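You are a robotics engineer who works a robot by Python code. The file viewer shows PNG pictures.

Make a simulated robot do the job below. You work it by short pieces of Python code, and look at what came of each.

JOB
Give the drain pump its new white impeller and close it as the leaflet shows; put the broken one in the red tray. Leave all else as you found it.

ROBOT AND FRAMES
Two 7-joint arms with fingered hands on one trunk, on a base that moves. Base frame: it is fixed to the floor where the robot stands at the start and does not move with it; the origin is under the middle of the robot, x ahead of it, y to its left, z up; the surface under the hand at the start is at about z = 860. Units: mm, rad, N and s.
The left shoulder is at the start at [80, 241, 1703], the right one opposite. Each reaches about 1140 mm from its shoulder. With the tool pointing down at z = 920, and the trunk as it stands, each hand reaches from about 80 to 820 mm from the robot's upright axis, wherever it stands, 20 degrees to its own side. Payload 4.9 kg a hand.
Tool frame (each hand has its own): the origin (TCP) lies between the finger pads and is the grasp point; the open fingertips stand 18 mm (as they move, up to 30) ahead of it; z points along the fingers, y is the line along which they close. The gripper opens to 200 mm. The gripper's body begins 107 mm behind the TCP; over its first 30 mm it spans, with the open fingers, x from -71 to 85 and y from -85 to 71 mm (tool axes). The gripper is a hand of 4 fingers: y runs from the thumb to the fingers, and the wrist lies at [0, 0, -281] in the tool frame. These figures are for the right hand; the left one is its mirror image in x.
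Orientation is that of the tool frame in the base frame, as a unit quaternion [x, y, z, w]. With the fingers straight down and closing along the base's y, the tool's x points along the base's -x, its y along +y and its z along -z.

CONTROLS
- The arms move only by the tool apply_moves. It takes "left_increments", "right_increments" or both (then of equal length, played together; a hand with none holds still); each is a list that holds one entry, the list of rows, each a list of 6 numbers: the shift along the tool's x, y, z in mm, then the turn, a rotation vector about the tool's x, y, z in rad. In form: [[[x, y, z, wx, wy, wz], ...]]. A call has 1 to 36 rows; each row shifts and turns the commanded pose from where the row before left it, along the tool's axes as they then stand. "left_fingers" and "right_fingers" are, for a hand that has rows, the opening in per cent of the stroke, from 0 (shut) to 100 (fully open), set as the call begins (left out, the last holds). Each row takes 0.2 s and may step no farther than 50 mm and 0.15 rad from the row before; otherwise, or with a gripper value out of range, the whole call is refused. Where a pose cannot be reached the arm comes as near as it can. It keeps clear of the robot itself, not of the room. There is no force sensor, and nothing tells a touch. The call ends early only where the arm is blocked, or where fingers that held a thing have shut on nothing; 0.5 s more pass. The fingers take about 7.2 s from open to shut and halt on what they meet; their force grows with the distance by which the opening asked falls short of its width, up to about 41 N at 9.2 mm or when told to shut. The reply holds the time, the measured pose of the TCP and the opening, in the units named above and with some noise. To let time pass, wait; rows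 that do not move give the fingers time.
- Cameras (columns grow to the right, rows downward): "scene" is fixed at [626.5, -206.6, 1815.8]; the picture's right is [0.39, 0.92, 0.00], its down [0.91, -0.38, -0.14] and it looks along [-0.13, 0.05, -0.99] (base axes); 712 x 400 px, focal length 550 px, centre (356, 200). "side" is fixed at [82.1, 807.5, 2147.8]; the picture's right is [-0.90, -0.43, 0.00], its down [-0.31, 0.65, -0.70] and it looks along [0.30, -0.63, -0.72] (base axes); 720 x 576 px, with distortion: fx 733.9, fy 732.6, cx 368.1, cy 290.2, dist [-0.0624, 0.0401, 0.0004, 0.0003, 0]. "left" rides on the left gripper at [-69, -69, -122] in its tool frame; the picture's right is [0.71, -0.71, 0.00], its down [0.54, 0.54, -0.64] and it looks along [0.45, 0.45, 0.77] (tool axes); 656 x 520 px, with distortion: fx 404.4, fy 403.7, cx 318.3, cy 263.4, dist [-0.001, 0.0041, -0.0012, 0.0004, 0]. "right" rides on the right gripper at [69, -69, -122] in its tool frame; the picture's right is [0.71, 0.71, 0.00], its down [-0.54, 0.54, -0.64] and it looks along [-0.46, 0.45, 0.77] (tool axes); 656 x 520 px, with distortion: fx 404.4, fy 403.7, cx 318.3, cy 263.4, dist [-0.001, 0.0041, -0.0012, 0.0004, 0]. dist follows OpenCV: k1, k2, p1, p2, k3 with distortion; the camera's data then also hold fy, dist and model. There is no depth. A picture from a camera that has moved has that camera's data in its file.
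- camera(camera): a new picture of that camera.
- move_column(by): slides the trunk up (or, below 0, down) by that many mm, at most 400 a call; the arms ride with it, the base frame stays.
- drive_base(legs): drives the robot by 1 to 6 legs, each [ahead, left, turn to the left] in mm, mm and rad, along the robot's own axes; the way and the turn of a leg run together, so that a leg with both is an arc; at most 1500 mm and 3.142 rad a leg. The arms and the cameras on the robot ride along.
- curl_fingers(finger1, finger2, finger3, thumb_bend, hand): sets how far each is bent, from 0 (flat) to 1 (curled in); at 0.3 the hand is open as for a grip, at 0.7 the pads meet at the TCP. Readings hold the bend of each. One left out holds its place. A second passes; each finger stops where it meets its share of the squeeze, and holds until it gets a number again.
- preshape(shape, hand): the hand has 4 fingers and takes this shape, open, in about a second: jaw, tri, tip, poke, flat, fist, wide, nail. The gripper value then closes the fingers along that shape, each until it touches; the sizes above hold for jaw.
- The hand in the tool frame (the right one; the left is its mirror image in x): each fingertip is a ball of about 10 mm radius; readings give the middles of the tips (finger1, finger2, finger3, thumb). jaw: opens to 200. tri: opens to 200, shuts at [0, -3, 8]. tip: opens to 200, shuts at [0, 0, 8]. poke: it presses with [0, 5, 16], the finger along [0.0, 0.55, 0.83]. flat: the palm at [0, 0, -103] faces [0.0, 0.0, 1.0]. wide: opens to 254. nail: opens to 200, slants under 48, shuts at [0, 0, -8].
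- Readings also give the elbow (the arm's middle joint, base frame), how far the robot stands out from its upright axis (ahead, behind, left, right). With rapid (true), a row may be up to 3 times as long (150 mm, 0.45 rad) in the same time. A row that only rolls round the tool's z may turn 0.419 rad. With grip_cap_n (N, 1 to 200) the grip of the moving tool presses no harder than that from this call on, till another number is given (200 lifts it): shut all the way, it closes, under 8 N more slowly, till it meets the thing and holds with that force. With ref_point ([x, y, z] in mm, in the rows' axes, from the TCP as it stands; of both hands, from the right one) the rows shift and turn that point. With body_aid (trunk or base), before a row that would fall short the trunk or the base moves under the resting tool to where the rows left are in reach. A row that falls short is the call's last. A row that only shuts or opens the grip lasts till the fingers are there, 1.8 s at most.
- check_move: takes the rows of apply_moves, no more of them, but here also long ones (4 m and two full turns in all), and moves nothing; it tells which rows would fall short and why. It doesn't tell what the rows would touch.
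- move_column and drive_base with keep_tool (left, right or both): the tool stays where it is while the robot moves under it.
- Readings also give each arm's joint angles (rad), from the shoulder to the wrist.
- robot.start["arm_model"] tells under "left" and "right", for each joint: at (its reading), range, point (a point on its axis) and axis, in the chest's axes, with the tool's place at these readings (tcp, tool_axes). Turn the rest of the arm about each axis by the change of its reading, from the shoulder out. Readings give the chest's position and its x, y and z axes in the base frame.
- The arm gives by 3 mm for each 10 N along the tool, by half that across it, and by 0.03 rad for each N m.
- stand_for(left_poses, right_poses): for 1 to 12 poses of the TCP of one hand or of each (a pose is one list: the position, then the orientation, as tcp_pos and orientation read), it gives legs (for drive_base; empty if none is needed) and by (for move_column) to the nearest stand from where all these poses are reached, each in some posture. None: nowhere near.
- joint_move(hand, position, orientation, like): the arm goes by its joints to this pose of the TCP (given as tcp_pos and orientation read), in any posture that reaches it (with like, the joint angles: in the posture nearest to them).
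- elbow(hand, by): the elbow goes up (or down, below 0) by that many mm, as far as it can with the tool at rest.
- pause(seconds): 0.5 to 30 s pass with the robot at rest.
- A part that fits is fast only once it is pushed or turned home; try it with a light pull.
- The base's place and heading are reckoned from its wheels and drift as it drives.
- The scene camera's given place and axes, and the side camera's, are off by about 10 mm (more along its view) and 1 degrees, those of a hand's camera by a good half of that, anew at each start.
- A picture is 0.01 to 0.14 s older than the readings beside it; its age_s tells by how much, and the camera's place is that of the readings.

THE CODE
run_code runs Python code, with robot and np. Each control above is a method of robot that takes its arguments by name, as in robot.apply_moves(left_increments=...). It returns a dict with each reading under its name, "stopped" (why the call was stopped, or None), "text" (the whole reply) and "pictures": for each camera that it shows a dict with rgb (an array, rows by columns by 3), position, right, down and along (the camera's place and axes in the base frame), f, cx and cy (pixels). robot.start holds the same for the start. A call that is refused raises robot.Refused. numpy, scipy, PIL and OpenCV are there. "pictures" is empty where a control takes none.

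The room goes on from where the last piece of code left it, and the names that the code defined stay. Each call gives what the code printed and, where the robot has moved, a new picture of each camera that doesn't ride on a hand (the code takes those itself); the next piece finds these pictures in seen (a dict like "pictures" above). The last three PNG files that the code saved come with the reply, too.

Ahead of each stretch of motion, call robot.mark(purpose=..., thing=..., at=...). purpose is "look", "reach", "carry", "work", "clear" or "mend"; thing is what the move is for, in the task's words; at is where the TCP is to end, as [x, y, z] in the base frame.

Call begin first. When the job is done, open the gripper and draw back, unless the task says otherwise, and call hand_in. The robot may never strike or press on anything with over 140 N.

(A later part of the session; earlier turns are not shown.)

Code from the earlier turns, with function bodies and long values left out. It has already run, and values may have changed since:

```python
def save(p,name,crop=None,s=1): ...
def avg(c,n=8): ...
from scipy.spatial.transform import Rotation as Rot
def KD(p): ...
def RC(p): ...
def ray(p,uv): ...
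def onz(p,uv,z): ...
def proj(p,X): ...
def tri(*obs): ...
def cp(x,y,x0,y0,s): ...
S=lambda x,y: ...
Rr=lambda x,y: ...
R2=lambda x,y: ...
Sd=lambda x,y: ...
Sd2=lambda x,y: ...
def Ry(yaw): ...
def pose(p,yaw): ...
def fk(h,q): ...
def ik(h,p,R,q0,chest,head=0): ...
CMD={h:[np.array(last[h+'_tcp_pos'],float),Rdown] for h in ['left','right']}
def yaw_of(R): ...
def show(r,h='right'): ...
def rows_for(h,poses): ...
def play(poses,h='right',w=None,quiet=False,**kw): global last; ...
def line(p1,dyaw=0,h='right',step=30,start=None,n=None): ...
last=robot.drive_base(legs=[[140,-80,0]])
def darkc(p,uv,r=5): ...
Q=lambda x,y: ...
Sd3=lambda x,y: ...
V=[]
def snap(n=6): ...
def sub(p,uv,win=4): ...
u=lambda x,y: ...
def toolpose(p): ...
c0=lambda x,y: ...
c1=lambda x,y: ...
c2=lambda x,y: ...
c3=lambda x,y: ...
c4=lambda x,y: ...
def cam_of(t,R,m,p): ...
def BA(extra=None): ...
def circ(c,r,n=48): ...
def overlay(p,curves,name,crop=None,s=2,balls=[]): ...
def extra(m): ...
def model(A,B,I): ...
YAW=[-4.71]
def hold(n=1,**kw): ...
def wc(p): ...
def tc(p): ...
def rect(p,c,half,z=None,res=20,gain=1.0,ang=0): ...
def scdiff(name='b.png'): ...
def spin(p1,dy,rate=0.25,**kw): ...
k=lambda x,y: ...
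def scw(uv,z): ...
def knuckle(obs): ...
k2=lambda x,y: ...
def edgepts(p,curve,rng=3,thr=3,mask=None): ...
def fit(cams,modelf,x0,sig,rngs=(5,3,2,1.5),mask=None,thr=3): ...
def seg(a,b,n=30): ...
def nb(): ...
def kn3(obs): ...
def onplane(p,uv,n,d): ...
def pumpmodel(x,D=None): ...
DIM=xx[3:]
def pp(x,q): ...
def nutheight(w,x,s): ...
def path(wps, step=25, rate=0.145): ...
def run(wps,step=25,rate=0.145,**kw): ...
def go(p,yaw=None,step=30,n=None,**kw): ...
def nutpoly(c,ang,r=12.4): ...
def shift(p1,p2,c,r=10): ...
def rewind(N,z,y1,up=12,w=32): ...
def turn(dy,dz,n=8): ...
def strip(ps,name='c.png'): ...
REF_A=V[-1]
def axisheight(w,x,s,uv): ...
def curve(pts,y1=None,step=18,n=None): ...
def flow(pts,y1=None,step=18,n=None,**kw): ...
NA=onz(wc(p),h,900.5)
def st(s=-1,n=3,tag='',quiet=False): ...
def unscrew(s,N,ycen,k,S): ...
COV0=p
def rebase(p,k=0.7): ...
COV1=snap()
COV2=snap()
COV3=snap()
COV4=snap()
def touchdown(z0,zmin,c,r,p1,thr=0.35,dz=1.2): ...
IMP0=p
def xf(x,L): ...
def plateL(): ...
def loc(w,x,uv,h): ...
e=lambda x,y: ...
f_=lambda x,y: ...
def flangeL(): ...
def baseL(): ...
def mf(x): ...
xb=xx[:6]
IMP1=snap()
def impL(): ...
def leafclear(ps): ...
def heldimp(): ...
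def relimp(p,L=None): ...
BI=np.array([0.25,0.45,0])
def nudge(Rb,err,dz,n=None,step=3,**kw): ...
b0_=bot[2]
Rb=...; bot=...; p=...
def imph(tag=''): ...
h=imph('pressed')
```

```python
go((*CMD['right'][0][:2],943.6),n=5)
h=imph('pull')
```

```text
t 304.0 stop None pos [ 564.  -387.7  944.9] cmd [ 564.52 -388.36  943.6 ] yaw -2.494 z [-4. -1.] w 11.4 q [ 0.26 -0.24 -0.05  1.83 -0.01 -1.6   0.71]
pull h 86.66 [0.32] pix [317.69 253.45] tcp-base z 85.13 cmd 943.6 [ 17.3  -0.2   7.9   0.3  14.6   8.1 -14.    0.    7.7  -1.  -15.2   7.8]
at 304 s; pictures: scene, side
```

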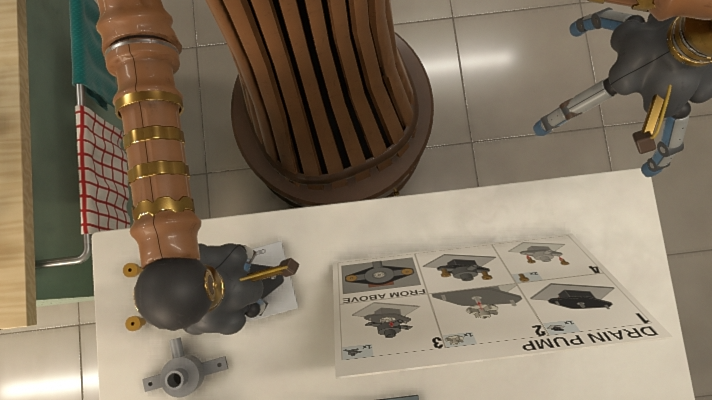

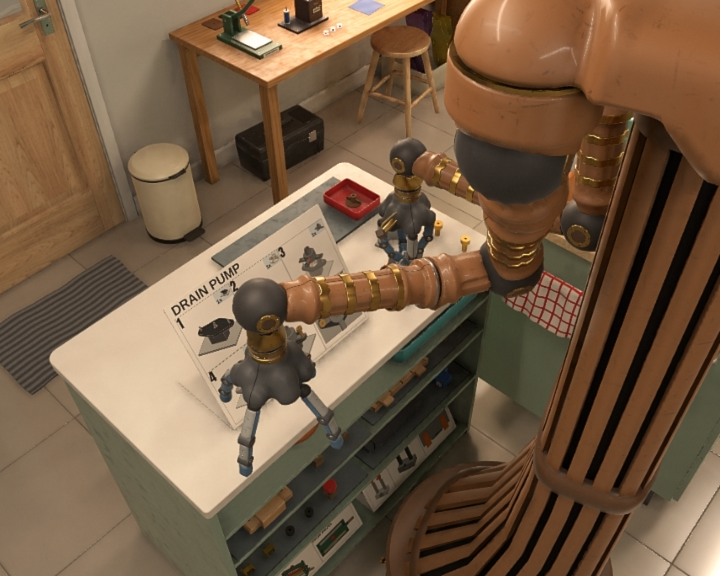

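```python
robot.mark(purpose='work',thing='new white impeller',at=[564.5,-388.4,943])
go((*CMD['right'][0][:2],963),step=4)
p=snap(4);x_,xi_,bot,Rb=relimp(p);print(bot+BI,darkc(p,(318,252),13))
BI=np.array([0.5,0.3,0])
nudge(Rb,0.6*(bot+BI),77.3-bot[2],n=3)
p=snap(4);x_,xi_,bot,Rb=relimp(p);print(bot+BI,darkc(p,(318,252),13))
b0_=bot[2]
nudge(Rb,0.5*(bot+BI),-4.0,n=4)
p=snap(4);x_,xi_,bot,Rb=relimp(p);print(bot+BI,darkc(p,(318,252),13))
if b0_-bot[2]>2.8:
    nudge(Rb,0.5*(bot+BI),62-bot[2],step=2)
    h=imph('free')
```

```text
t 305.4 stop None pos [ 565.3 -389.   963.6] cmd [ 564.52 -388.36  963.  ] yaw -2.494 z [-4. -1.] w 12.1 q [ 0.26 -0.24 -0.05  1.88 -0.01 -1.64  0.71]
base [ 565.34 -388.25  859.79] [1436.27    6.22   -5.63] 0.75 imp-tcp [ 0.32 -1.29  0.2 ] [1447.5    27.56    4.58] 0.88 
  bottom in base [-0.5  -0.69 79.36] top [ -1.    -1.02 104.65] dyaw 0.011
[-0.25 -0.24 79.36] [317.54 253.34]
t 306.4 stop None pos [ 563.6 -389.1  961.5] cmd [ 564.29 -388.33  960.94] yaw -2.494 z [-4. -1.] w 12.2 q [ 0.26 -0.24 -0.05  1.87 -0.01 -1.64  0.71]
base [ 565.13 -389.06  859.04] [1435.53    4.75   -6.6 ] 0.78 imp-tcp [ 0.26 -1.23  0.51] [1433.1    29.73    1.79] 0.87 
  bottom in base [-0.58  0.03 77.53] top [ -1.17  -0.26 102.82] dyaw -0.002
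[-0.08  0.33 77.53] [317.37 253.58]
t 307.5 stop None pos [ 562.8 -388.3  958.4] cmd [ 564.46 -388.31  956.94] yaw -2.494 z [-4. -1.] w 12.2 q [ 0.26 -0.24 -0.05  1.87 -0.01 -1.63  0.71]
base [ 564.57 -388.52  859.37] [1436.2     7.51   -5.96] 0.78 imp-tcp [ 0.23 -1.2   0.56] [1436.57   29.65    0.48] 0.84 
  bottom in base [-0.32  0.42 73.63] top [-0.85  0.18 98.93] dyaw 0.000
[ 0.18  0.72 73.63] [317.28 253.64]
t 308.9 stop None pos [ 563.6 -389.8  946.6] cmd [ 564.8  -388.45  945.31] yaw -2.494 z [-4. -1.] w 11.5 q [ 0.26 -0.24 -0.05  1.83 -0.01 -1.6   0.71]
free h 87.72 [0.07] pix [317.12 253.1 ] tcp-base z 86.24 cmd 945.3119085631602 [ 17.3  -0.2   7.9   0.3  14.6   8.1 -14.    0.    7.7   0.1 -15.    7.6]
at 309 s; pictures: scene, side
```

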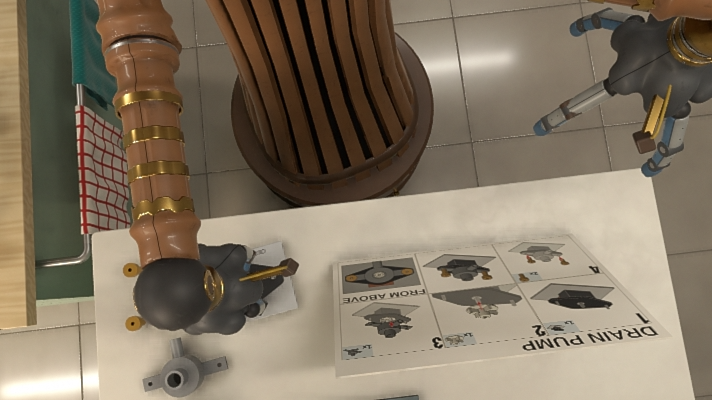

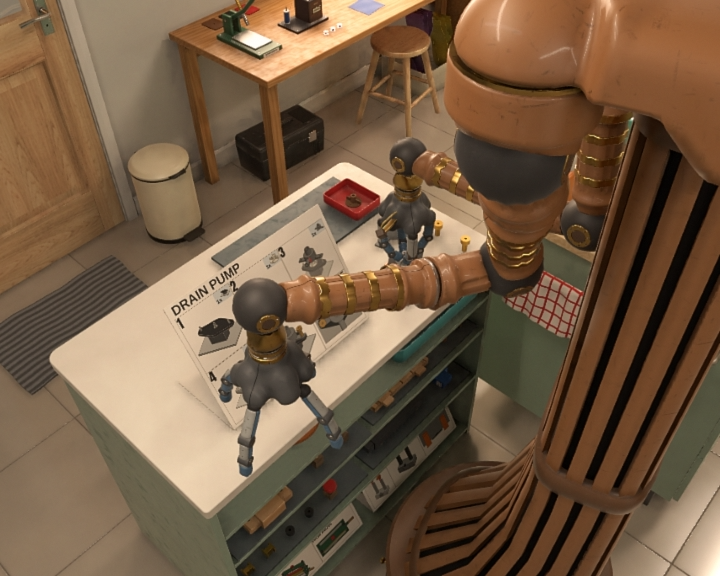

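```python
xy=CMD['right'][0][:2].copy()
play(line((*xy,935.3),n=7)+[(np.array([*xy,935.3]),CMD['right'][1])]*2)
h=imph('pressed')
go((*xy,941.4),n=5,quiet=True);h0=imph('eased')
for z in (942.2,942.9):
    go((*xy,z),n=2,quiet=True);h=imph('pull')
    if h-h0>0.35: break
```

```text
t 310.8 stop None pos [ 563.8 -389.6  943. ] cmd [ 564.8  -388.45  935.3 ] yaw -2.496 z [-3. -3.] w 11.5 q [ 0.26 -0.23 -0.05  1.82 -0.01 -1.59  0.71]
pressed h 84.58 [0.5] pix [316.76 254.2 ] tcp-base z 82.34 cmd 935.3 [ 17.3  -0.2   7.9   0.3  14.6   8.1 -14.    0.    7.7   0.1 -15.    7.6]
eased h 84.97 [0.08] pix [316.97 253.23] tcp-base z 83.42 cmd 941.4 [ 17.3  -0.2   7.9   0.3  14.6   8.1 -14.    0.    7.7   0.1 -15.    7.6]
pull h 84.87 [0.09] pix [317.01 253.23] tcp-base z 83.29 cmd 942.2 [ 17.3  -0.2   7.9   0.3  14.6   8.1 -14.    0.    7.7   0.1 -15.    7.6]
pull h 86.58 [0.28] pix [317.03 253.23] tcp-base z 85.05 cmd 942.9 [ 17.3  -0.2   7.9   0.3  14.6   8.1 -14.    0.    7.7   0.1 -15.    7.6]
at 313 s; pictures: scene, side
```

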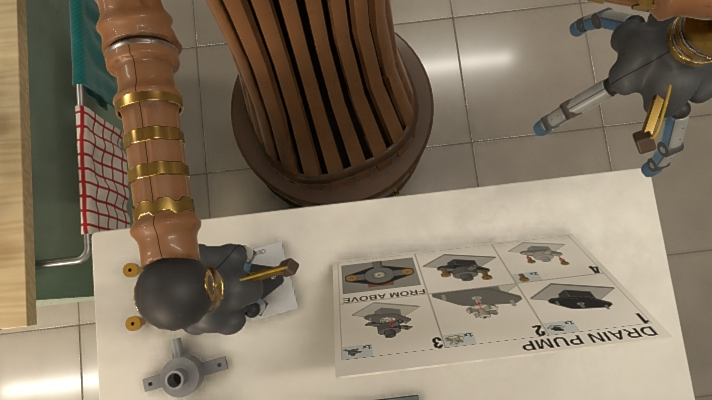

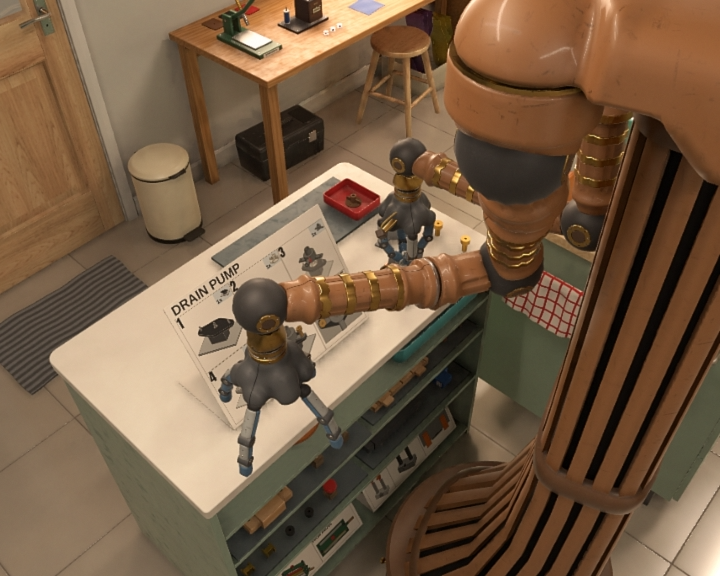

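```python
go((*CMD['right'][0][:2],962.5),step=4)
p=snap(4);x_,xi_,bot,Rb=relimp(p);print(bot+BI)
nudge(Rb,0.6*(bot+BI),77.3-bot[2],n=2)
p=snap(4);x_,xi_,bot,Rb=relimp(p);print(bot+BI)
b0_=bot[2]
nudge(Rb,0.5*(bot+BI),-4.0,n=4)
p=snap(4);x_,xi_,bot,Rb=relimp(p);print(bot+BI)
assert b0_-bot[2]>2.6
nudge(Rb,0.5*(bot+BI),62-bot[2],step=2.5)
xy=CMD['right'][0][:2].copy()
play(line((*xy,935.5),n=6)+[(np.array([*xy,935.5]),CMD['right'][1])]*2)
h=imph('pressed')
go((*xy,939.3),n=3,quiet=True)
robot.mark(purpose='clear',thing='new white impeller',at=[xy[0],xy[1],978])
hold(w=32);h=imph('released')
go((*xy,978),step=10);h=imph('above');p=V[-1];rebase(p)
save(np.hstack([q['rgb'][0:310,200:440] for q in (IMP0,p)]),'a.png',s=3)
```

```text
t 314.5 stop None pos [ 563.1 -389.5  963.4] cmd [ 564.8  -388.45  962.5 ] yaw -2.494 z [-4. -1.] w 11.4 q [ 0.26 -0.24 -0.05  1.88 -0.01 -1.64  0.71]
base [ 565.26 -388.67  859.47] [1434.39    4.24   -6.48] 0.80 imp-tcp [ 0.12 -1.34  0.17] [1435.04   30.97   -6.64] 0.90 
  bottom in base [-1.14  0.42 78.83] top [ -1.81   0.33 104.12] dyaw 0.001
[-0.64  0.72 78.83]
t 315.3 stop None pos [ 564.7 -389.4  962.8] cmd [ 565.27 -388.13  960.97] yaw -2.494 z [-4. -1.] w 11.4 q [ 0.26 -0.24 -0.05  1.87 -0.01 -1.64  0.71]
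base [ 565.1  -388.85  860.29] [1435.34    7.58   -6.06] 0.80 imp-tcp [ 0.15 -1.13  0.48] [1434.81   25.98   -3.97] 0.84 
  bottom in base [-0.53 -0.9  77.4 ] top [ -0.99  -1.01 102.69] dyaw -0.001
[-0.03 -0.6  77.4 ]
t 316.6 stop None pos [ 563.4 -390.3  958.4] cmd [ 564.98 -388.08  956.97] yaw -2.494 z [-4. -1.] w 11.4 q [ 0.26 -0.24 -0.05  1.86 -0.01 -1.63  0.71]
base [ 564.95 -389.76  859.7 ] [1435.07    4.27   -6.28] 0.80 imp-tcp [ 0.15 -1.14  0.47] [1437.06   27.44   -4.2 ] 0.82 
  bottom in base [-0.35  0.04 73.23] top [-0.93 -0.09 98.53] dyaw 0.002
[ 0.15  0.34 73.23]
t 317.9 stop None pos [ 564.8 -388.7  946.9] cmd [ 565.14 -388.17  945.73] yaw -2.494 z [-4. -1.] w 11.4 q [ 0.26 -0.24 -0.05  1.84 -0.01 -1.6   0.71]
t 319.6 stop None pos [ 563.9 -388.4  943.1] cmd [ 565.14 -388.17  935.5 ] yaw -2.496 z [-3. -3.] w 11.6 q [ 0.26 -0.23 -0.05  1.82 -0.01 -1.59  0.71]
pressed h 84.56 [0.36] pix [316.86 254.17] tcp-base z 82.33 cmd 935.5 [ 17.3  -0.2   7.9   0.3  14.6   8.1 -14.    0.    7.7   0.1 -15.    7.6]
t 321.8 stop None pos [ 564.6 -389.   940.9] cmd [ 565.14 -388.17  939.3 ] yaw -2.494 z [-4. -1.] w 33.1 q [ 0.26 -0.24 -0.05  1.82 -0.01 -1.59  0.71]
released h 84.36 [0.19] pix [317.25 255.84] tcp-base z 80.95 cmd 939.3 [ 27.5  -0.8   9.    0.2  25.8   7.6 -28.   -1.    8.9  -0.3 -26.5   8.5]
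t 323.0 stop None pos [ 563.3 -388.7  980.2] cmd [ 565.14 -388.17  978.  ] yaw -2.494 z [-3.  1.] w 32.0 q [ 0.26 -0.24 -0.05  1.92 -0.01 -1.68  0.71]
above h 84.58 [0.19] pix [317.93 199.47] tcp-base z 120.27 cmd 978.0 [ 26.4  -0.3   8.3   0.6  25.8   8.  -26.1   0.5   8.   -0.2 -25.4   8.5]
at 323 s; pictures: scene, side, a.png
```

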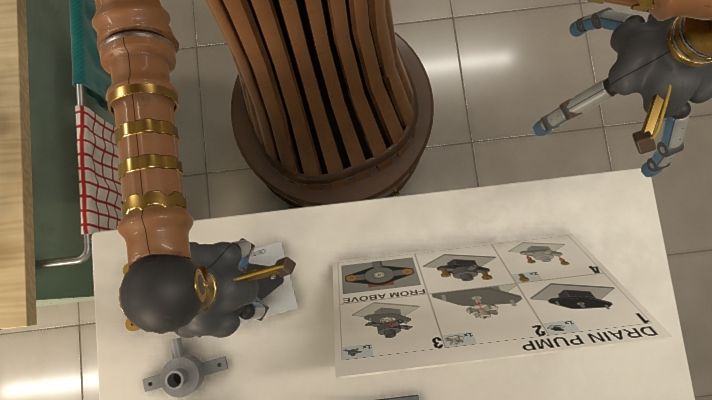

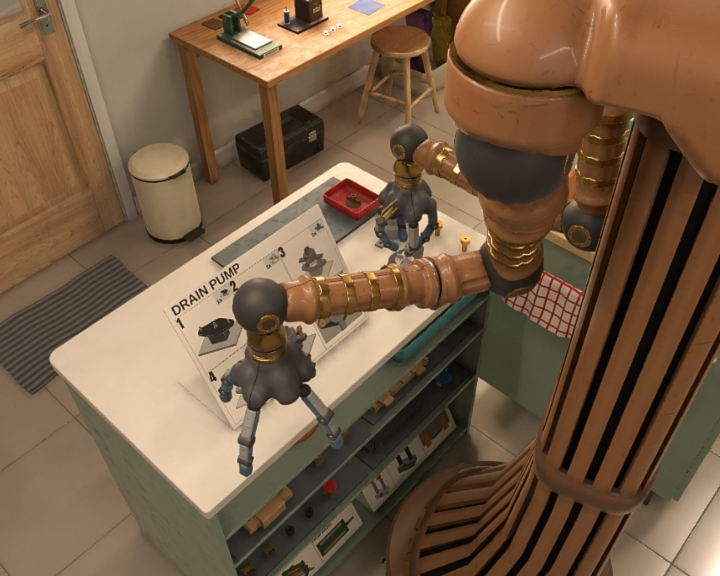

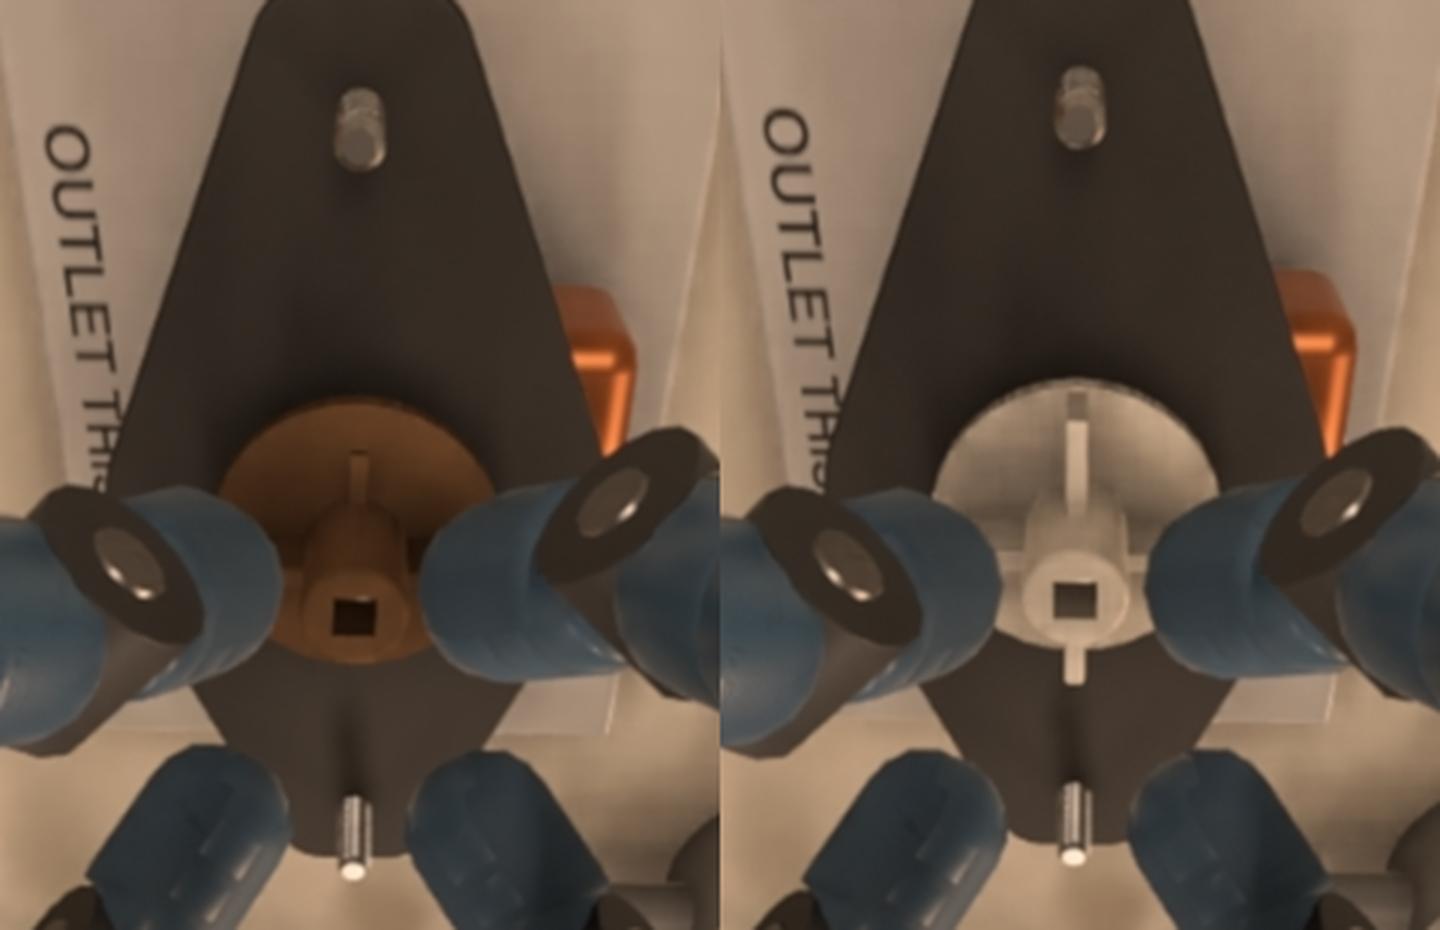

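```python
def coverL(far=True):
    hi,ri,ro,hd,rd,a,b,hp,he,le,we=DIM
    L=[circ((0,0,hi),ri),circ((0,0,hi),ro),circ((0,0,hd),rd,90),circ((59.7,0,he),4.1,30)]
    for s in ((-1,1) if far else (1,)): L+=[seg((s*36,we,he),(s*(le-1),we,he),20),seg((s*36,-we,he),(s*(le-1),-we,he),20)]
    return L
robot.mark(purpose='reach',thing='pump cover',at=[660.7,-535,893])
flow([(590,-425,1000),(655,-528,995),(660.7,-535,948)],step=20,w=78)
p=snap(4);rebase(p);w=wc(p)
xc,g=fit(w,lambda x:xf(x,coverL()),[661.3,-535.5,802.3,1.433,0,0],[3,3,1,.03,.004,.004],rngs=(6,3,2,1.5));print(xc[:3],xc[3:]*1000,g,toolpose(p)[0])
assert g>0.6 and np.linalg.norm(xc[:2]-[661,-535.3])<3
c_=pp(xc,(0,0,85))
go((*c_[:2],893.2),step=12)
hold(w=0,grip_cap_n=12);p=snap(3);print(shift(COV1,p,(318,298),30),shift(COV3,p,(320,40),30))
robot.mark(purpose='carry',thing='pump cover',at=[565,-388.3,951])
flow([(c_[0],c_[1],1010),(630,-490,1020),(565,-388.3,1020),(565,-388.3,990)],step=20)
p=snap(6)
def relcov(p,quiet=False):
    w=wc(p);t,R=toolpose(p)
    x_,g=fit(w,lambda x:xf(x,plateL()+flangeL()),xb,[3,3,1,.03,.003,.003])
    xc_,g2=fit(w,lambda x:xf(x,coverL(False)),[t[0]+0.8,t[1]-0.3,t[2]-91,YAW[0]+1.25*np.pi,0,0],[2,2,2,.05,.01,.01],rngs=(6,3,2,1.5))
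    Rb=Rot.from_rotvec([x_[4],x_[5],0])*Rot.from_euler('z',x_[3])
    hs=np.array([Rb.inv().apply(pp(xc_,(s*59.7,0,56.5))-x_[:3])-[s*59.7,0,0] for s in (1,-1)])
    if not quiet: print('base',x_[:3],x_[3:]*1000,'%.2f'%g,'cov',xc_[:3]-t,xc_[3:]*1000,'%.2f'%g2,'\n  holes near/far',hs.ravel(),'dyaw %.4f'%(xc_[3]-x_[3]))
    return x_,xc_,hs,Rb
for q in (COV1,COV2,COV3,COV4): relcov(q)
x_,xc_,hs,Rb=relcov(p);overlay(wc(p),xf(x_,baseL())+xf(xc_,coverL(False)),'a.png',(170,0,470,400),2.8)
```

```text
t 325.5 stop None pos [ 659.8 -535.5  947.8] cmd [ 660.7 -535.   948. ] yaw -2.494 z [-4.  1.] w 78.3 q [ 0.36  0.07  0.1   1.53 -0.01 -1.6   0.46]
[ 661.32 -536.39  802.34] [1427.92    3.94   -2.64] 0.8162393162393162 [ 659.8  -535.95  947.84]
t 326.8 stop None pos [ 661.3 -535.3  891.9] cmd [ 661.1  -536.72  893.2 ] yaw -2.494 z [-4.  1.] w 78.3 q [ 0.36  0.09  0.11  1.37 -0.01 -1.46  0.46]
t 328.3 stop None pos [ 661.6 -535.   891.7] cmd [ 661.1  -536.72  893.2 ] yaw -2.494 z [-4. -1.] w 58.7 q [ 0.36  0.09  0.1   1.37 -0.01 -1.46  0.46]
(array([-4.62,  1.62]), 0.991) (array([-4.5 ,  2.38]), 0.401)
t 331.5 stop None pos [ 565.9 -386.7  990.6] cmd [ 565.  -388.3  990. ] yaw -2.494 z [-4. -1.] w 58.8 q [ 0.29 -0.24 -0.08  1.94 -0.02 -1.71  0.71]
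base [ 565.19 -388.7   860.44] [1436.04    8.35   -6.74] 0.95 cov [  1.03  -1.38 -91.71] [1425.66   -0.58   -6.68] 0.86 
  holes near/far [-0.29 -0.59 55.83 -0.28  0.65 56.89] dyaw -0.0104
base [ 564.84 -388.57  860.54] [1436.27    9.28   -5.75] 0.91 cov [  0.97  -1.41 -91.74] [1425.84    0.15   -6.04] 0.86 
  holes near/far [-0.33 -1.26 61.5  -0.32 -0.02 62.57] dyaw -0.0104
base [ 565.32 -388.95  860.01] [1435.51    4.65   -6.05] 0.90 cov [  0.91  -1.5  -91.69] [1425.26   -1.43   -5.5 ] 0.84 
  holes near/far [ 0.02 -0.92 80.32  0.03  0.3  81.05] dyaw -0.0103
base [ 565.58 -387.82  859.37] [1435.93    9.25   -6.94] 0.88 cov [  0.99  -1.32 -91.68] [1427.09   -1.54   -7.53] 0.84 
  holes near/far [ -0.56  -1.37 105.47  -0.54  -0.32 106.73] dyaw -0.0088
base [ 565.54 -388.46  859.62] [1435.24    5.21   -6.71] 0.86 cov [ -0.43  -1.07 -90.27] [1422.     -6.76   -5.99] 0.86 
  holes near/far [ 1.16 -0.66 96.16  1.17  0.91 97.59] dyaw -0.0132
at 332 s; pictures: scene, side, a.png
```

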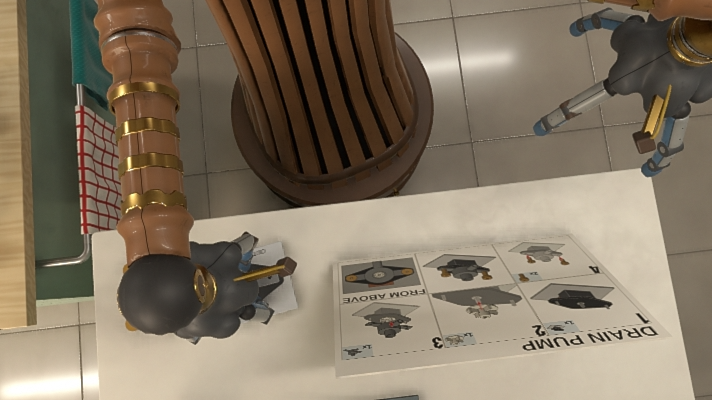

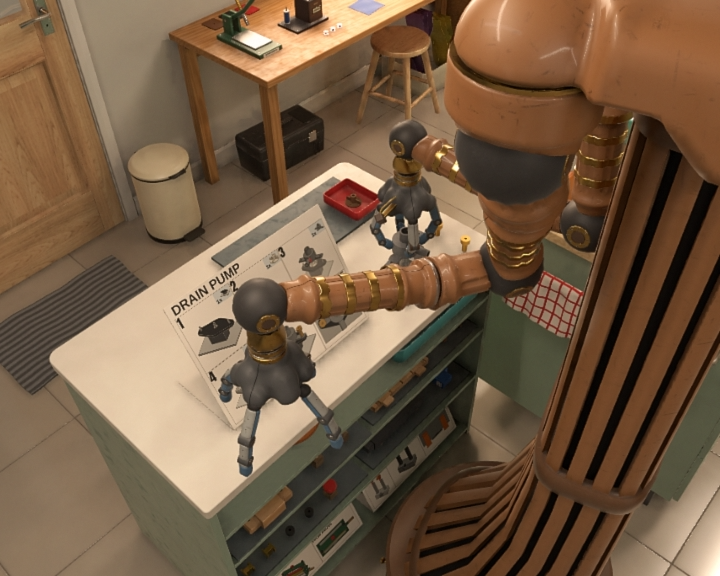

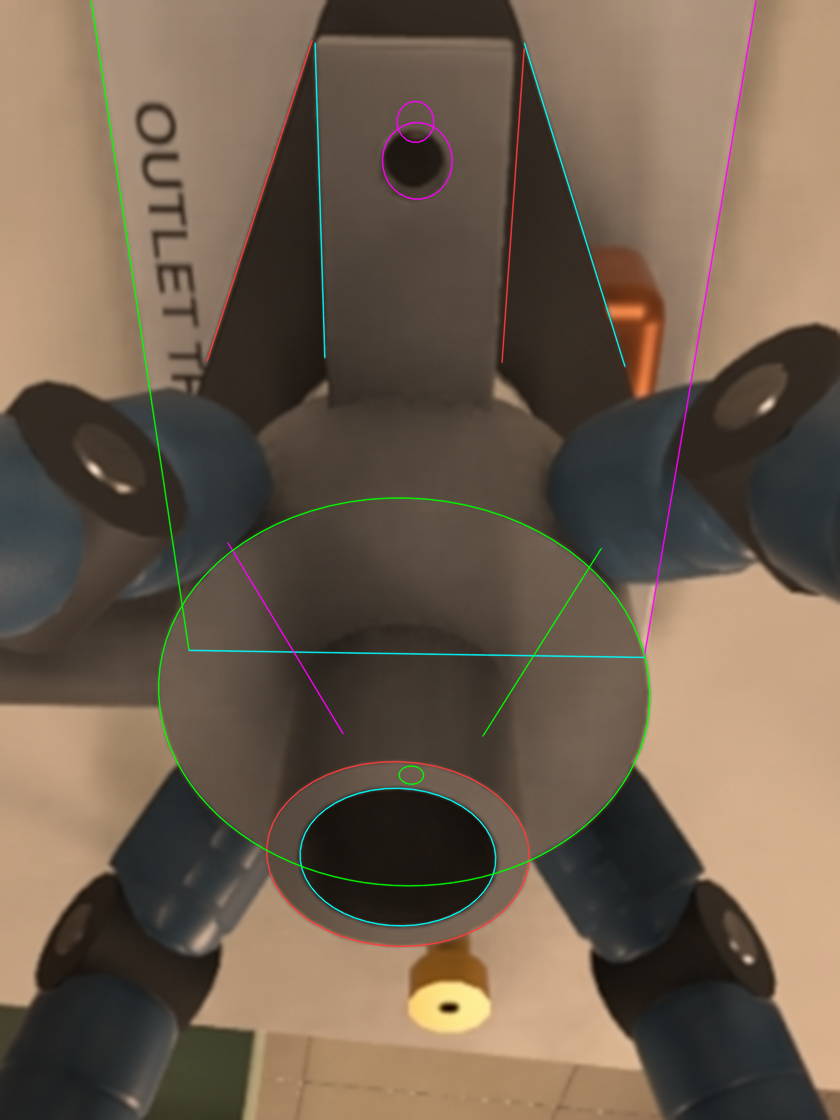

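```python
def coverL(far=True):
    hi,ri,ro,hd,rd,a,b,hp,he,le,we=DIM;we=10.95
    L=[circ((0,0,hi),ri),circ((0,0,hi),ro),circ((0,0,hd),rd,90),circ((59.7,0,he),3.9,30)]
    for s in ((-1,1) if far else (1,)): L+=[seg((s*36,we,he),(s*(le-2),we,he),20),seg((s*36,-we,he),(s*(le-2),-we,he),20)]
    return L
for q in (COV1,COV2,COV3): relcov(q)
x_,xc_,hs,Rb=relcov(p);e_=hs.mean(0)
def nudge(Rb,err,dz,n=None,step=3,dyaw=0,**kw):
    d=Rb.apply([-err[0],-err[1],0]);d[2]=dz;return go(CMD['right'][0]+d,YAW[0]+dyaw,n=n,step=step,**kw)
nudge(Rb,0.7*e_,79.5-e_[2],dyaw=-(xc_[3]-x_[3]))
p=snap(4);x_,xc_,hs,Rb=relcov(p)
overlay(wc(p),xf(x_,baseL())+xf(xc_,coverL(False)),'a.png',(250,0,390,140),6)
```

```text
base [ 565.19 -388.7   860.44] [1436.04    8.35   -6.74] 0.95 cov [  0.96  -1.3  -91.71] [1435.03    0.11   -6.08] 0.79 
  holes near/far [-0.25  0.01 55.87 -0.25  0.13 56.86] dyaw -0.0010
base [ 564.84 -388.57  860.54] [1436.27    9.28   -5.75] 0.91 cov [  0.89  -1.46 -91.76] [1429.96   -0.07   -5.26] 0.78 
  holes near/far [-0.38 -0.98 61.45 -0.37 -0.23 62.56] dyaw -0.0063
base [ 565.32 -388.95  860.01] [1435.51    4.65   -6.05] 0.90 cov [  0.85  -1.64 -91.74] [1429.81   -2.22   -5.01] 0.78 
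  holes near/far [-0.07 -0.63 80.22 -0.07  0.04 81.05] dyaw -0.0057
base [ 565.54 -388.46  859.62] [1435.24    5.21   -6.71] 0.86 cov [ -0.57  -1.62 -90.37] [1426.46  -10.64   -4.84] 0.75 
  holes near/far [ 0.82 -0.36 95.82  0.84  0.68 97.73] dyaw -0.0088
t 333.1 stop None pos [ 565.5 -388.   972.2] cmd [ 565.03 -388.89  972.73] yaw -2.486 z [-4.  1.] w 58.8 q [ 0.29 -0.24 -0.07  1.9  -0.02 -1.67  0.7 ]
base [ 565.43 -388.55  859.79] [1434.98    7.02   -7.02] 0.93 cov [ -0.67  -1.19 -90.32] [1440.27   -6.67   -3.76] 0.81 
  holes near/far [-0.45 -0.17 78.21 -0.44 -0.81 79.88] dyaw 0.0053
at 333 s; pictures: scene, side, a.png
```

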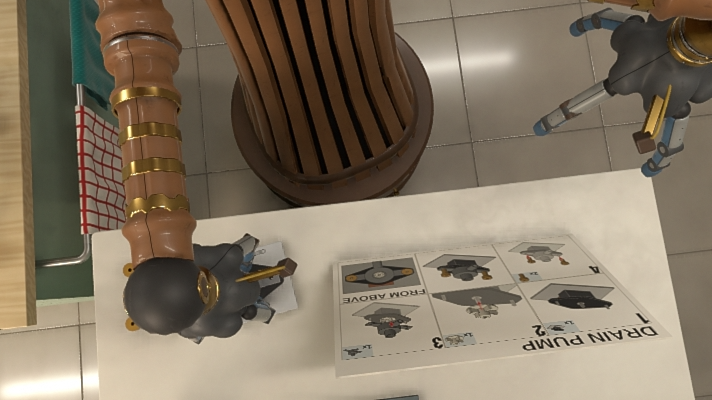

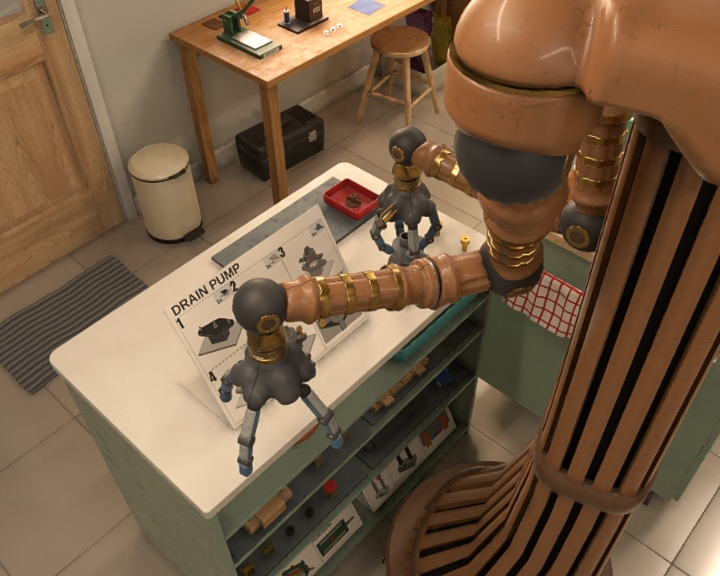

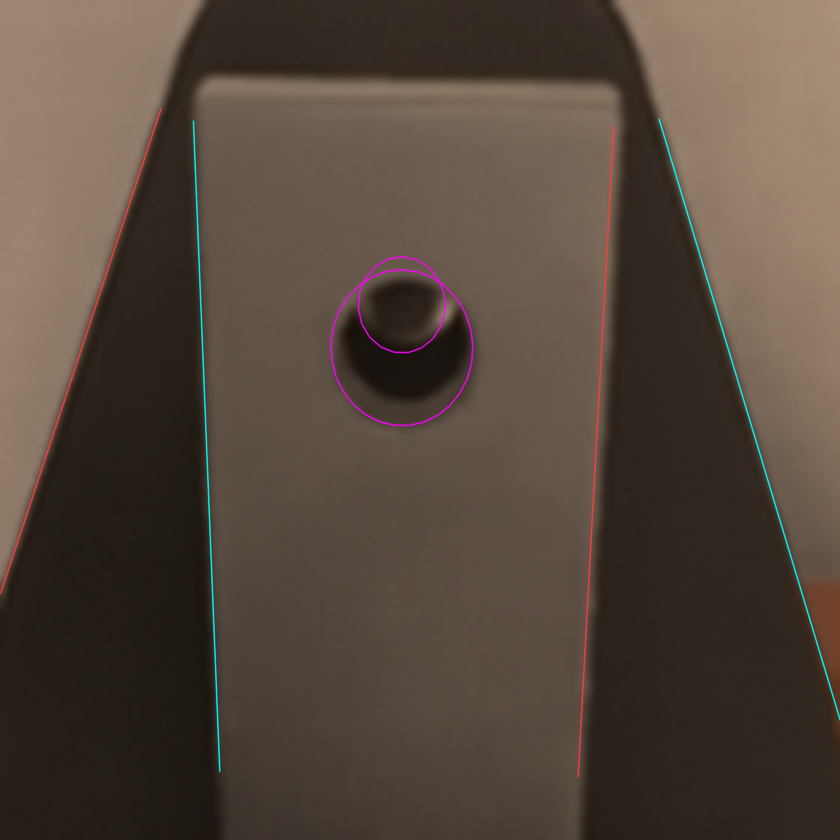

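```python
e_=hs.mean(0)
nudge(Rb,0.8*e_,-8,n=5)
p=snap(4);x_,xc_,hs,Rb=relcov(p)
assert e_[2]-hs[:,2].mean()>6.3 and abs(hs[1,2]-hs[0,2])<3
e_=hs.mean(0)
robot.mark(purpose='work',thing='pump cover',at=[565,-388.3,950])
nudge(Rb,0.6*e_,56.4-2.8-e_[2],step=2.5)
p=snap(4);x_,xc_,hs,Rb=relcov(p)
save(np.hstack([q['rgb'][0:400,170:470] for q in (COV1,p)]),'a.png',s=2.5)
```

```text
t 334.3 stop None pos [ 565.  -388.9  966.7] cmd [ 564.69 -388.48  964.73] yaw -2.486 z [-4.  1.] w 58.8 q [ 0.29 -0.24 -0.07  1.88 -0.02 -1.65  0.7 ]
base [ 565.22 -388.9   860.39] [1435.69    9.11   -6.99] 0.90 cov [ -0.61  -1.18 -90.34] [1441.08   -6.79   -4.22] 0.78 
  holes near/far [ 0.04  0.3  71.04  0.05 -0.35 72.96] dyaw 0.0054
t 336.2 stop None pos [ 565.1 -387.5  948.8] cmd [ 564.67 -388.5   946.33] yaw -2.486 z [-4.  1.] w 58.8 q [ 0.29 -0.23 -0.07  1.84 -0.02 -1.61  0.7 ]
base [ 565.06 -388.58  859.31] [1435.6     6.13   -5.34] 0.91 cov [ -0.81  -0.51 -90.03] [1441.91    0.36   -0.14] 0.80 
  holes near/far [ 0.57  0.03 55.61  0.58 -0.72 56.38] dyaw 0.0063
at 336 s; pictures: scene, side, a.png
```

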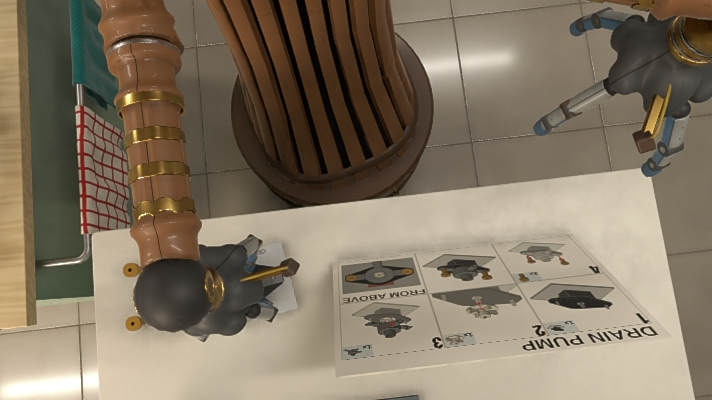

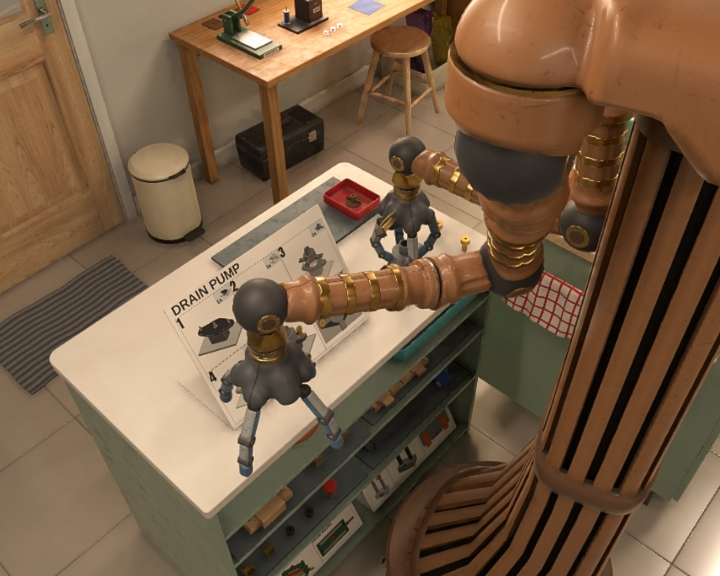

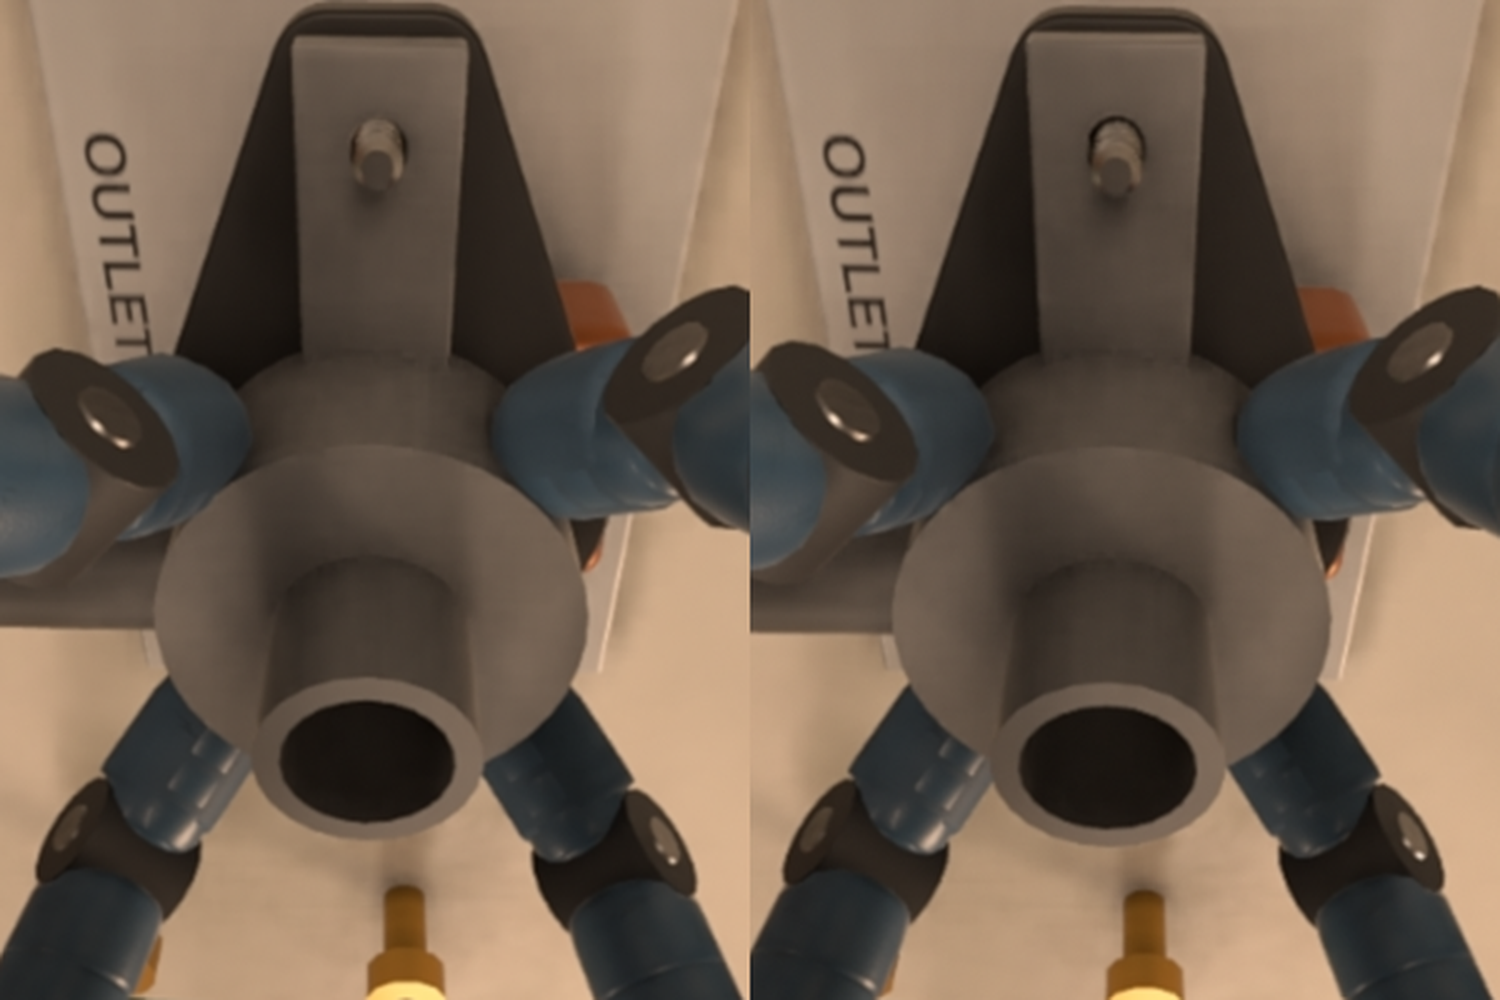

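```python
robot.mark(purpose='clear',thing='pump cover',at=[565,-388.3,1003])
go(CMD['right'][0]+[0,0,1.5],n=1,quiet=True)
hold(w=76)
go((*CMD['right'][0][:2],1002),step=14);p=snap(4);rebase(p);COV9=p
robot.mark(purpose='reach',thing='right brass nut',at=[466,-549,902])
flow([(540,-440,1010),(470,-545,1000),(466,-549,930)],-2.224,step=20,w=34)
p=snap(6);rebase(p);w=wc(p)
def nutL():
    a=np.linspace(-0.9,0.9,20)
    return nutpoly((0,0,0),0,12.1)+[circ((0,0,0),3.1,24)]
def fitnut(p,N):
    w=wc(p);c=onz(w,darkc(p,proj(w,N)[0],11),N[2]);best=None
    for a in np.arange(6)*np.pi/36:
        x_,g=fit(w,lambda x:xf(x,nutL()),[*c,YAW[0]+1.25*np.pi+a-np.pi/12,0,0],[2,2,0.3,.1,.003,.003],rngs=(2.5,1.5))
        if best is None or g>best[1]: best=(x_,g)
    return best
xn,g=fitnut(p,NA);print(xn,g,(xn[3]-1.25*np.pi-YAW[0]),toolpose(p)[0])
overlay(w,xf(xn,nutL()),'a.png',(260,130,380,250),6)
save(np.hstack([q['rgb'][0:400,170:470] for q in (COV0,COV9)]),'b.png',s=2.5)
```

```text
t 338.0 stop None pos [ 564.1 -388.1  947.9] cmd [ 564.67 -388.5   947.83] yaw -2.486 z [-4.  1.] w 76.0 q [ 0.29 -0.24 -0.07  1.84 -0.02 -1.61  0.7 ]
t 339.2 stop None pos [ 566.  -386.4 1002.1] cmd [ 564.67 -388.5  1002.  ] yaw -2.486 z [-2. -1.] w 76.1 q [ 0.29 -0.24 -0.07  1.97 -0.02 -1.74  0.7 ]
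t 342.0 stop None pos [ 464.4 -548.2  930.2] cmd [ 466. -549.  930.] yaw -2.221 z [-3.  5.] w 34.1 q [ 0.37 -0.28  0.28  1.82  0.08 -1.55  0.01]
[ 465.09 -547.39  903.11    1.49   -0.      0.  ] 0.9578947368421052 -0.20818418674079187 [ 464.55 -549.09  928.99]
at 342 s; pictures: scene, side, a.png, b.png
```

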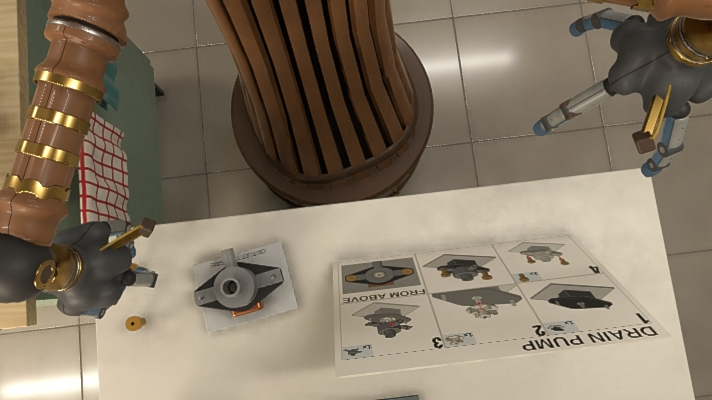

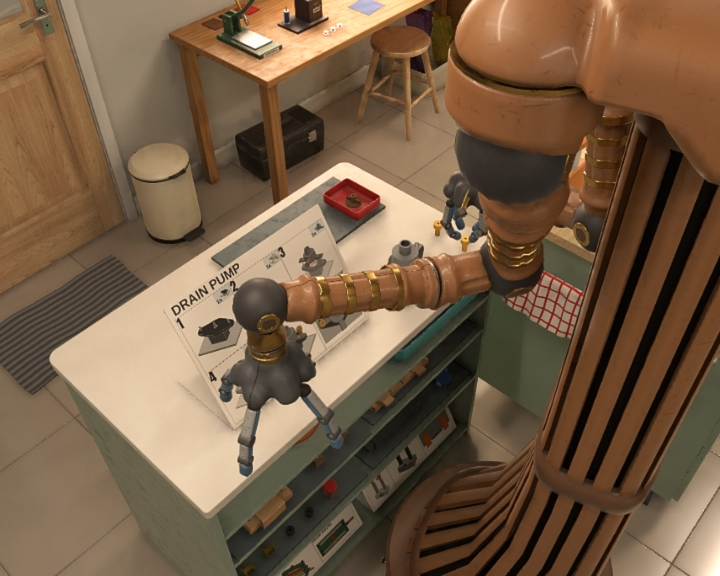

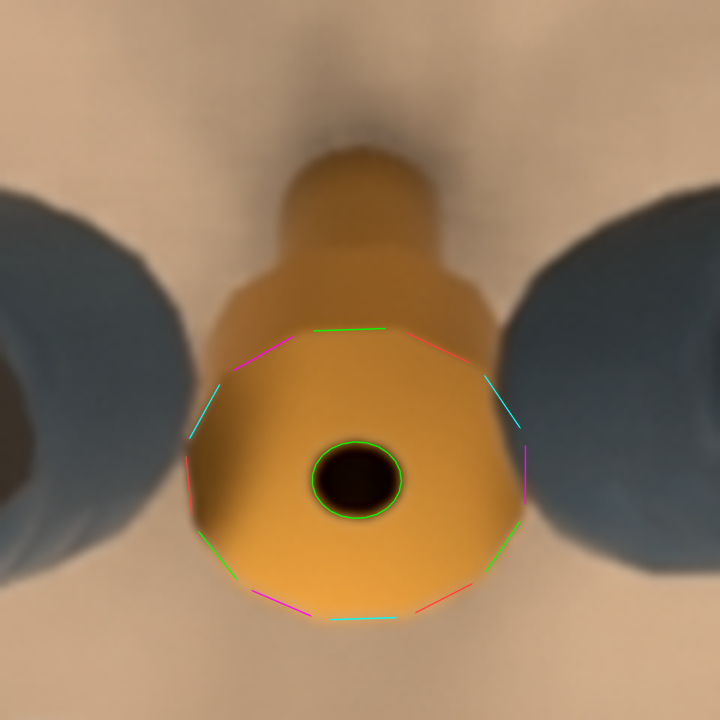

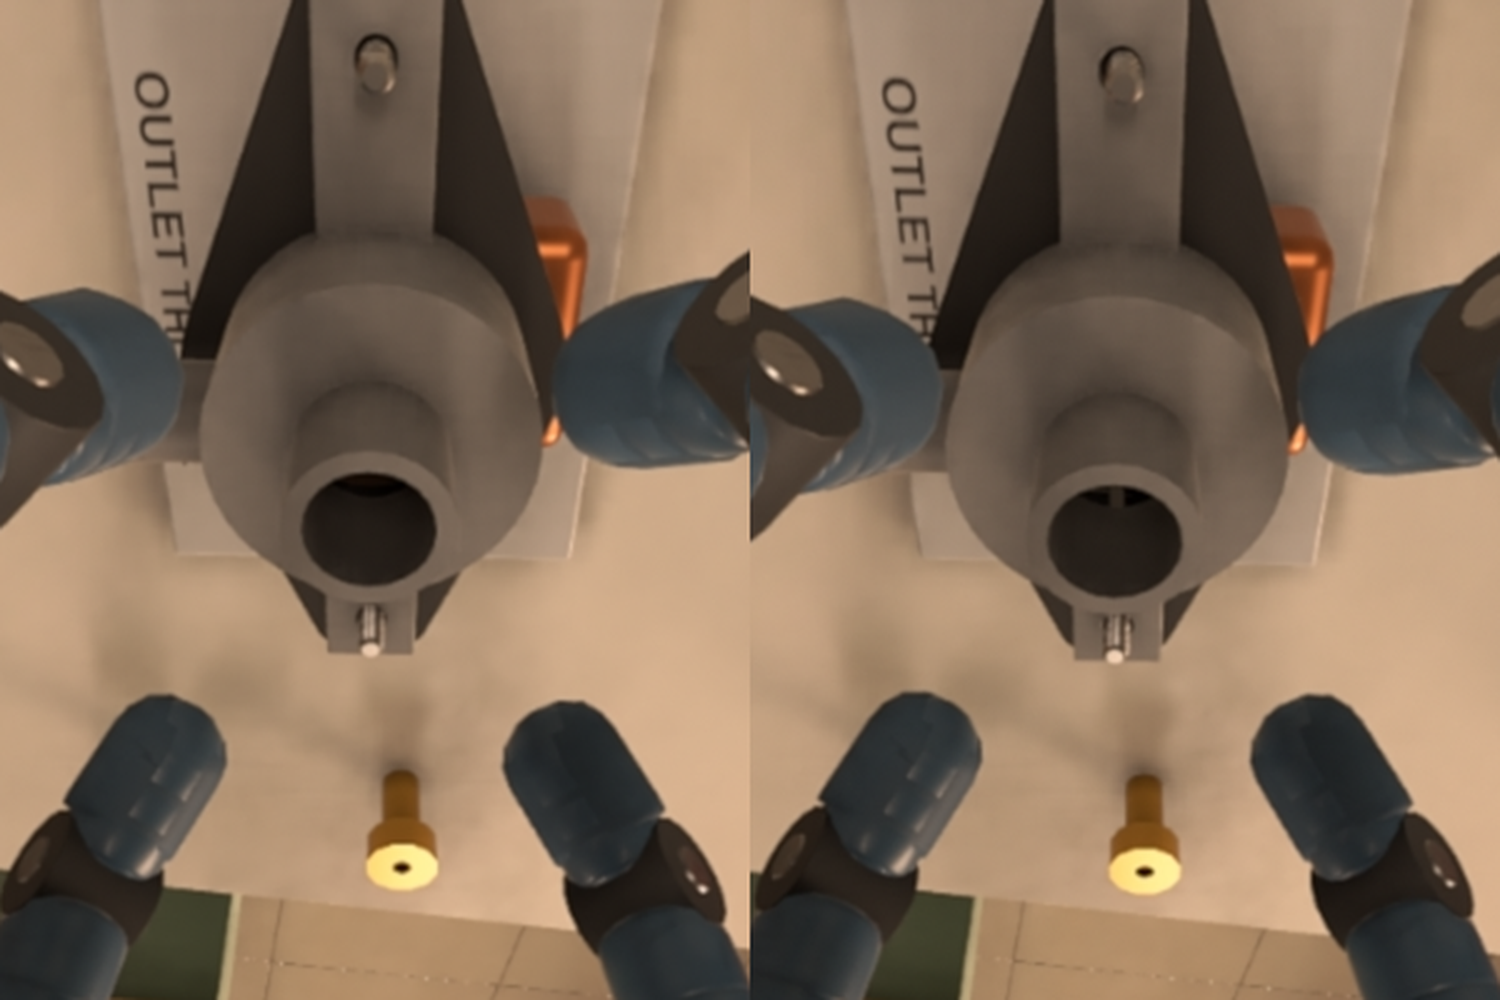

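```python
def nutL(): return nutpoly((0,0,0),0,12.3)+[circ((0,0,0),3.1,24)]
def picknut(p,N):
    xn,g=fitnut(p,N);d=(xn[3]-1.25*np.pi-YAW[0]+np.pi/12)%(np.pi/6)-np.pi/12;print(xn,g,d)
    c=onz(wc(p),proj(wc(p),xn[:3])[0],900.5)
    go((*c[:2],901.5),YAW[0]+d,step=7)
    p=snap(3);t,R=toolpose(p);xn,g=fitnut(p,c);e_=onz(wc(p),proj(wc(p),xn[:3])[0],0.5*(900.5+xn[2]))-t;print('off',e_,xn[:3]-t)
    if np.linalg.norm(e_[:2])>0.7: go(CMD['right'][0]+[0.7*e_[0],0.7*e_[1],0],n=1,quiet=True)
    hold(w=0,grip_cap_n=12);return p,snap(3)
q1,q2=picknut(p,NA)
robot.mark(purpose='carry',thing='right brass nut',at=[556.6,-447.6,970])
go(CMD['right'][0]+[0,0,15],step=7,quiet=True);q3=snap(3)
strip([q1,q2,q3,REF_A])
```

```text
[ 465.29 -548.91  900.66    1.49   -0.      0.  ] 0.9680851063829787 -0.2091294370195973
t 343.1 stop None pos [ 465.4 -549.9  902.8] cmd [ 465.3  -549.01  901.5 ] yaw -2.433 z [-4. -1.] w 34.1 q [ 0.41 -0.27  0.25  1.75  0.06 -1.49  0.21]
off [ 0.22  0.21 -0.93] [0.28 0.95 0.03]
t 344.5 stop None pos [ 465.8 -549.5  902.8] cmd [ 465.3  -549.01  901.5 ] yaw -2.428 z [-4.  0.] w 17.8 q [ 0.41 -0.27  0.25  1.75  0.06 -1.49  0.21]
at 346 s; pictures: scene, side, c.png
```

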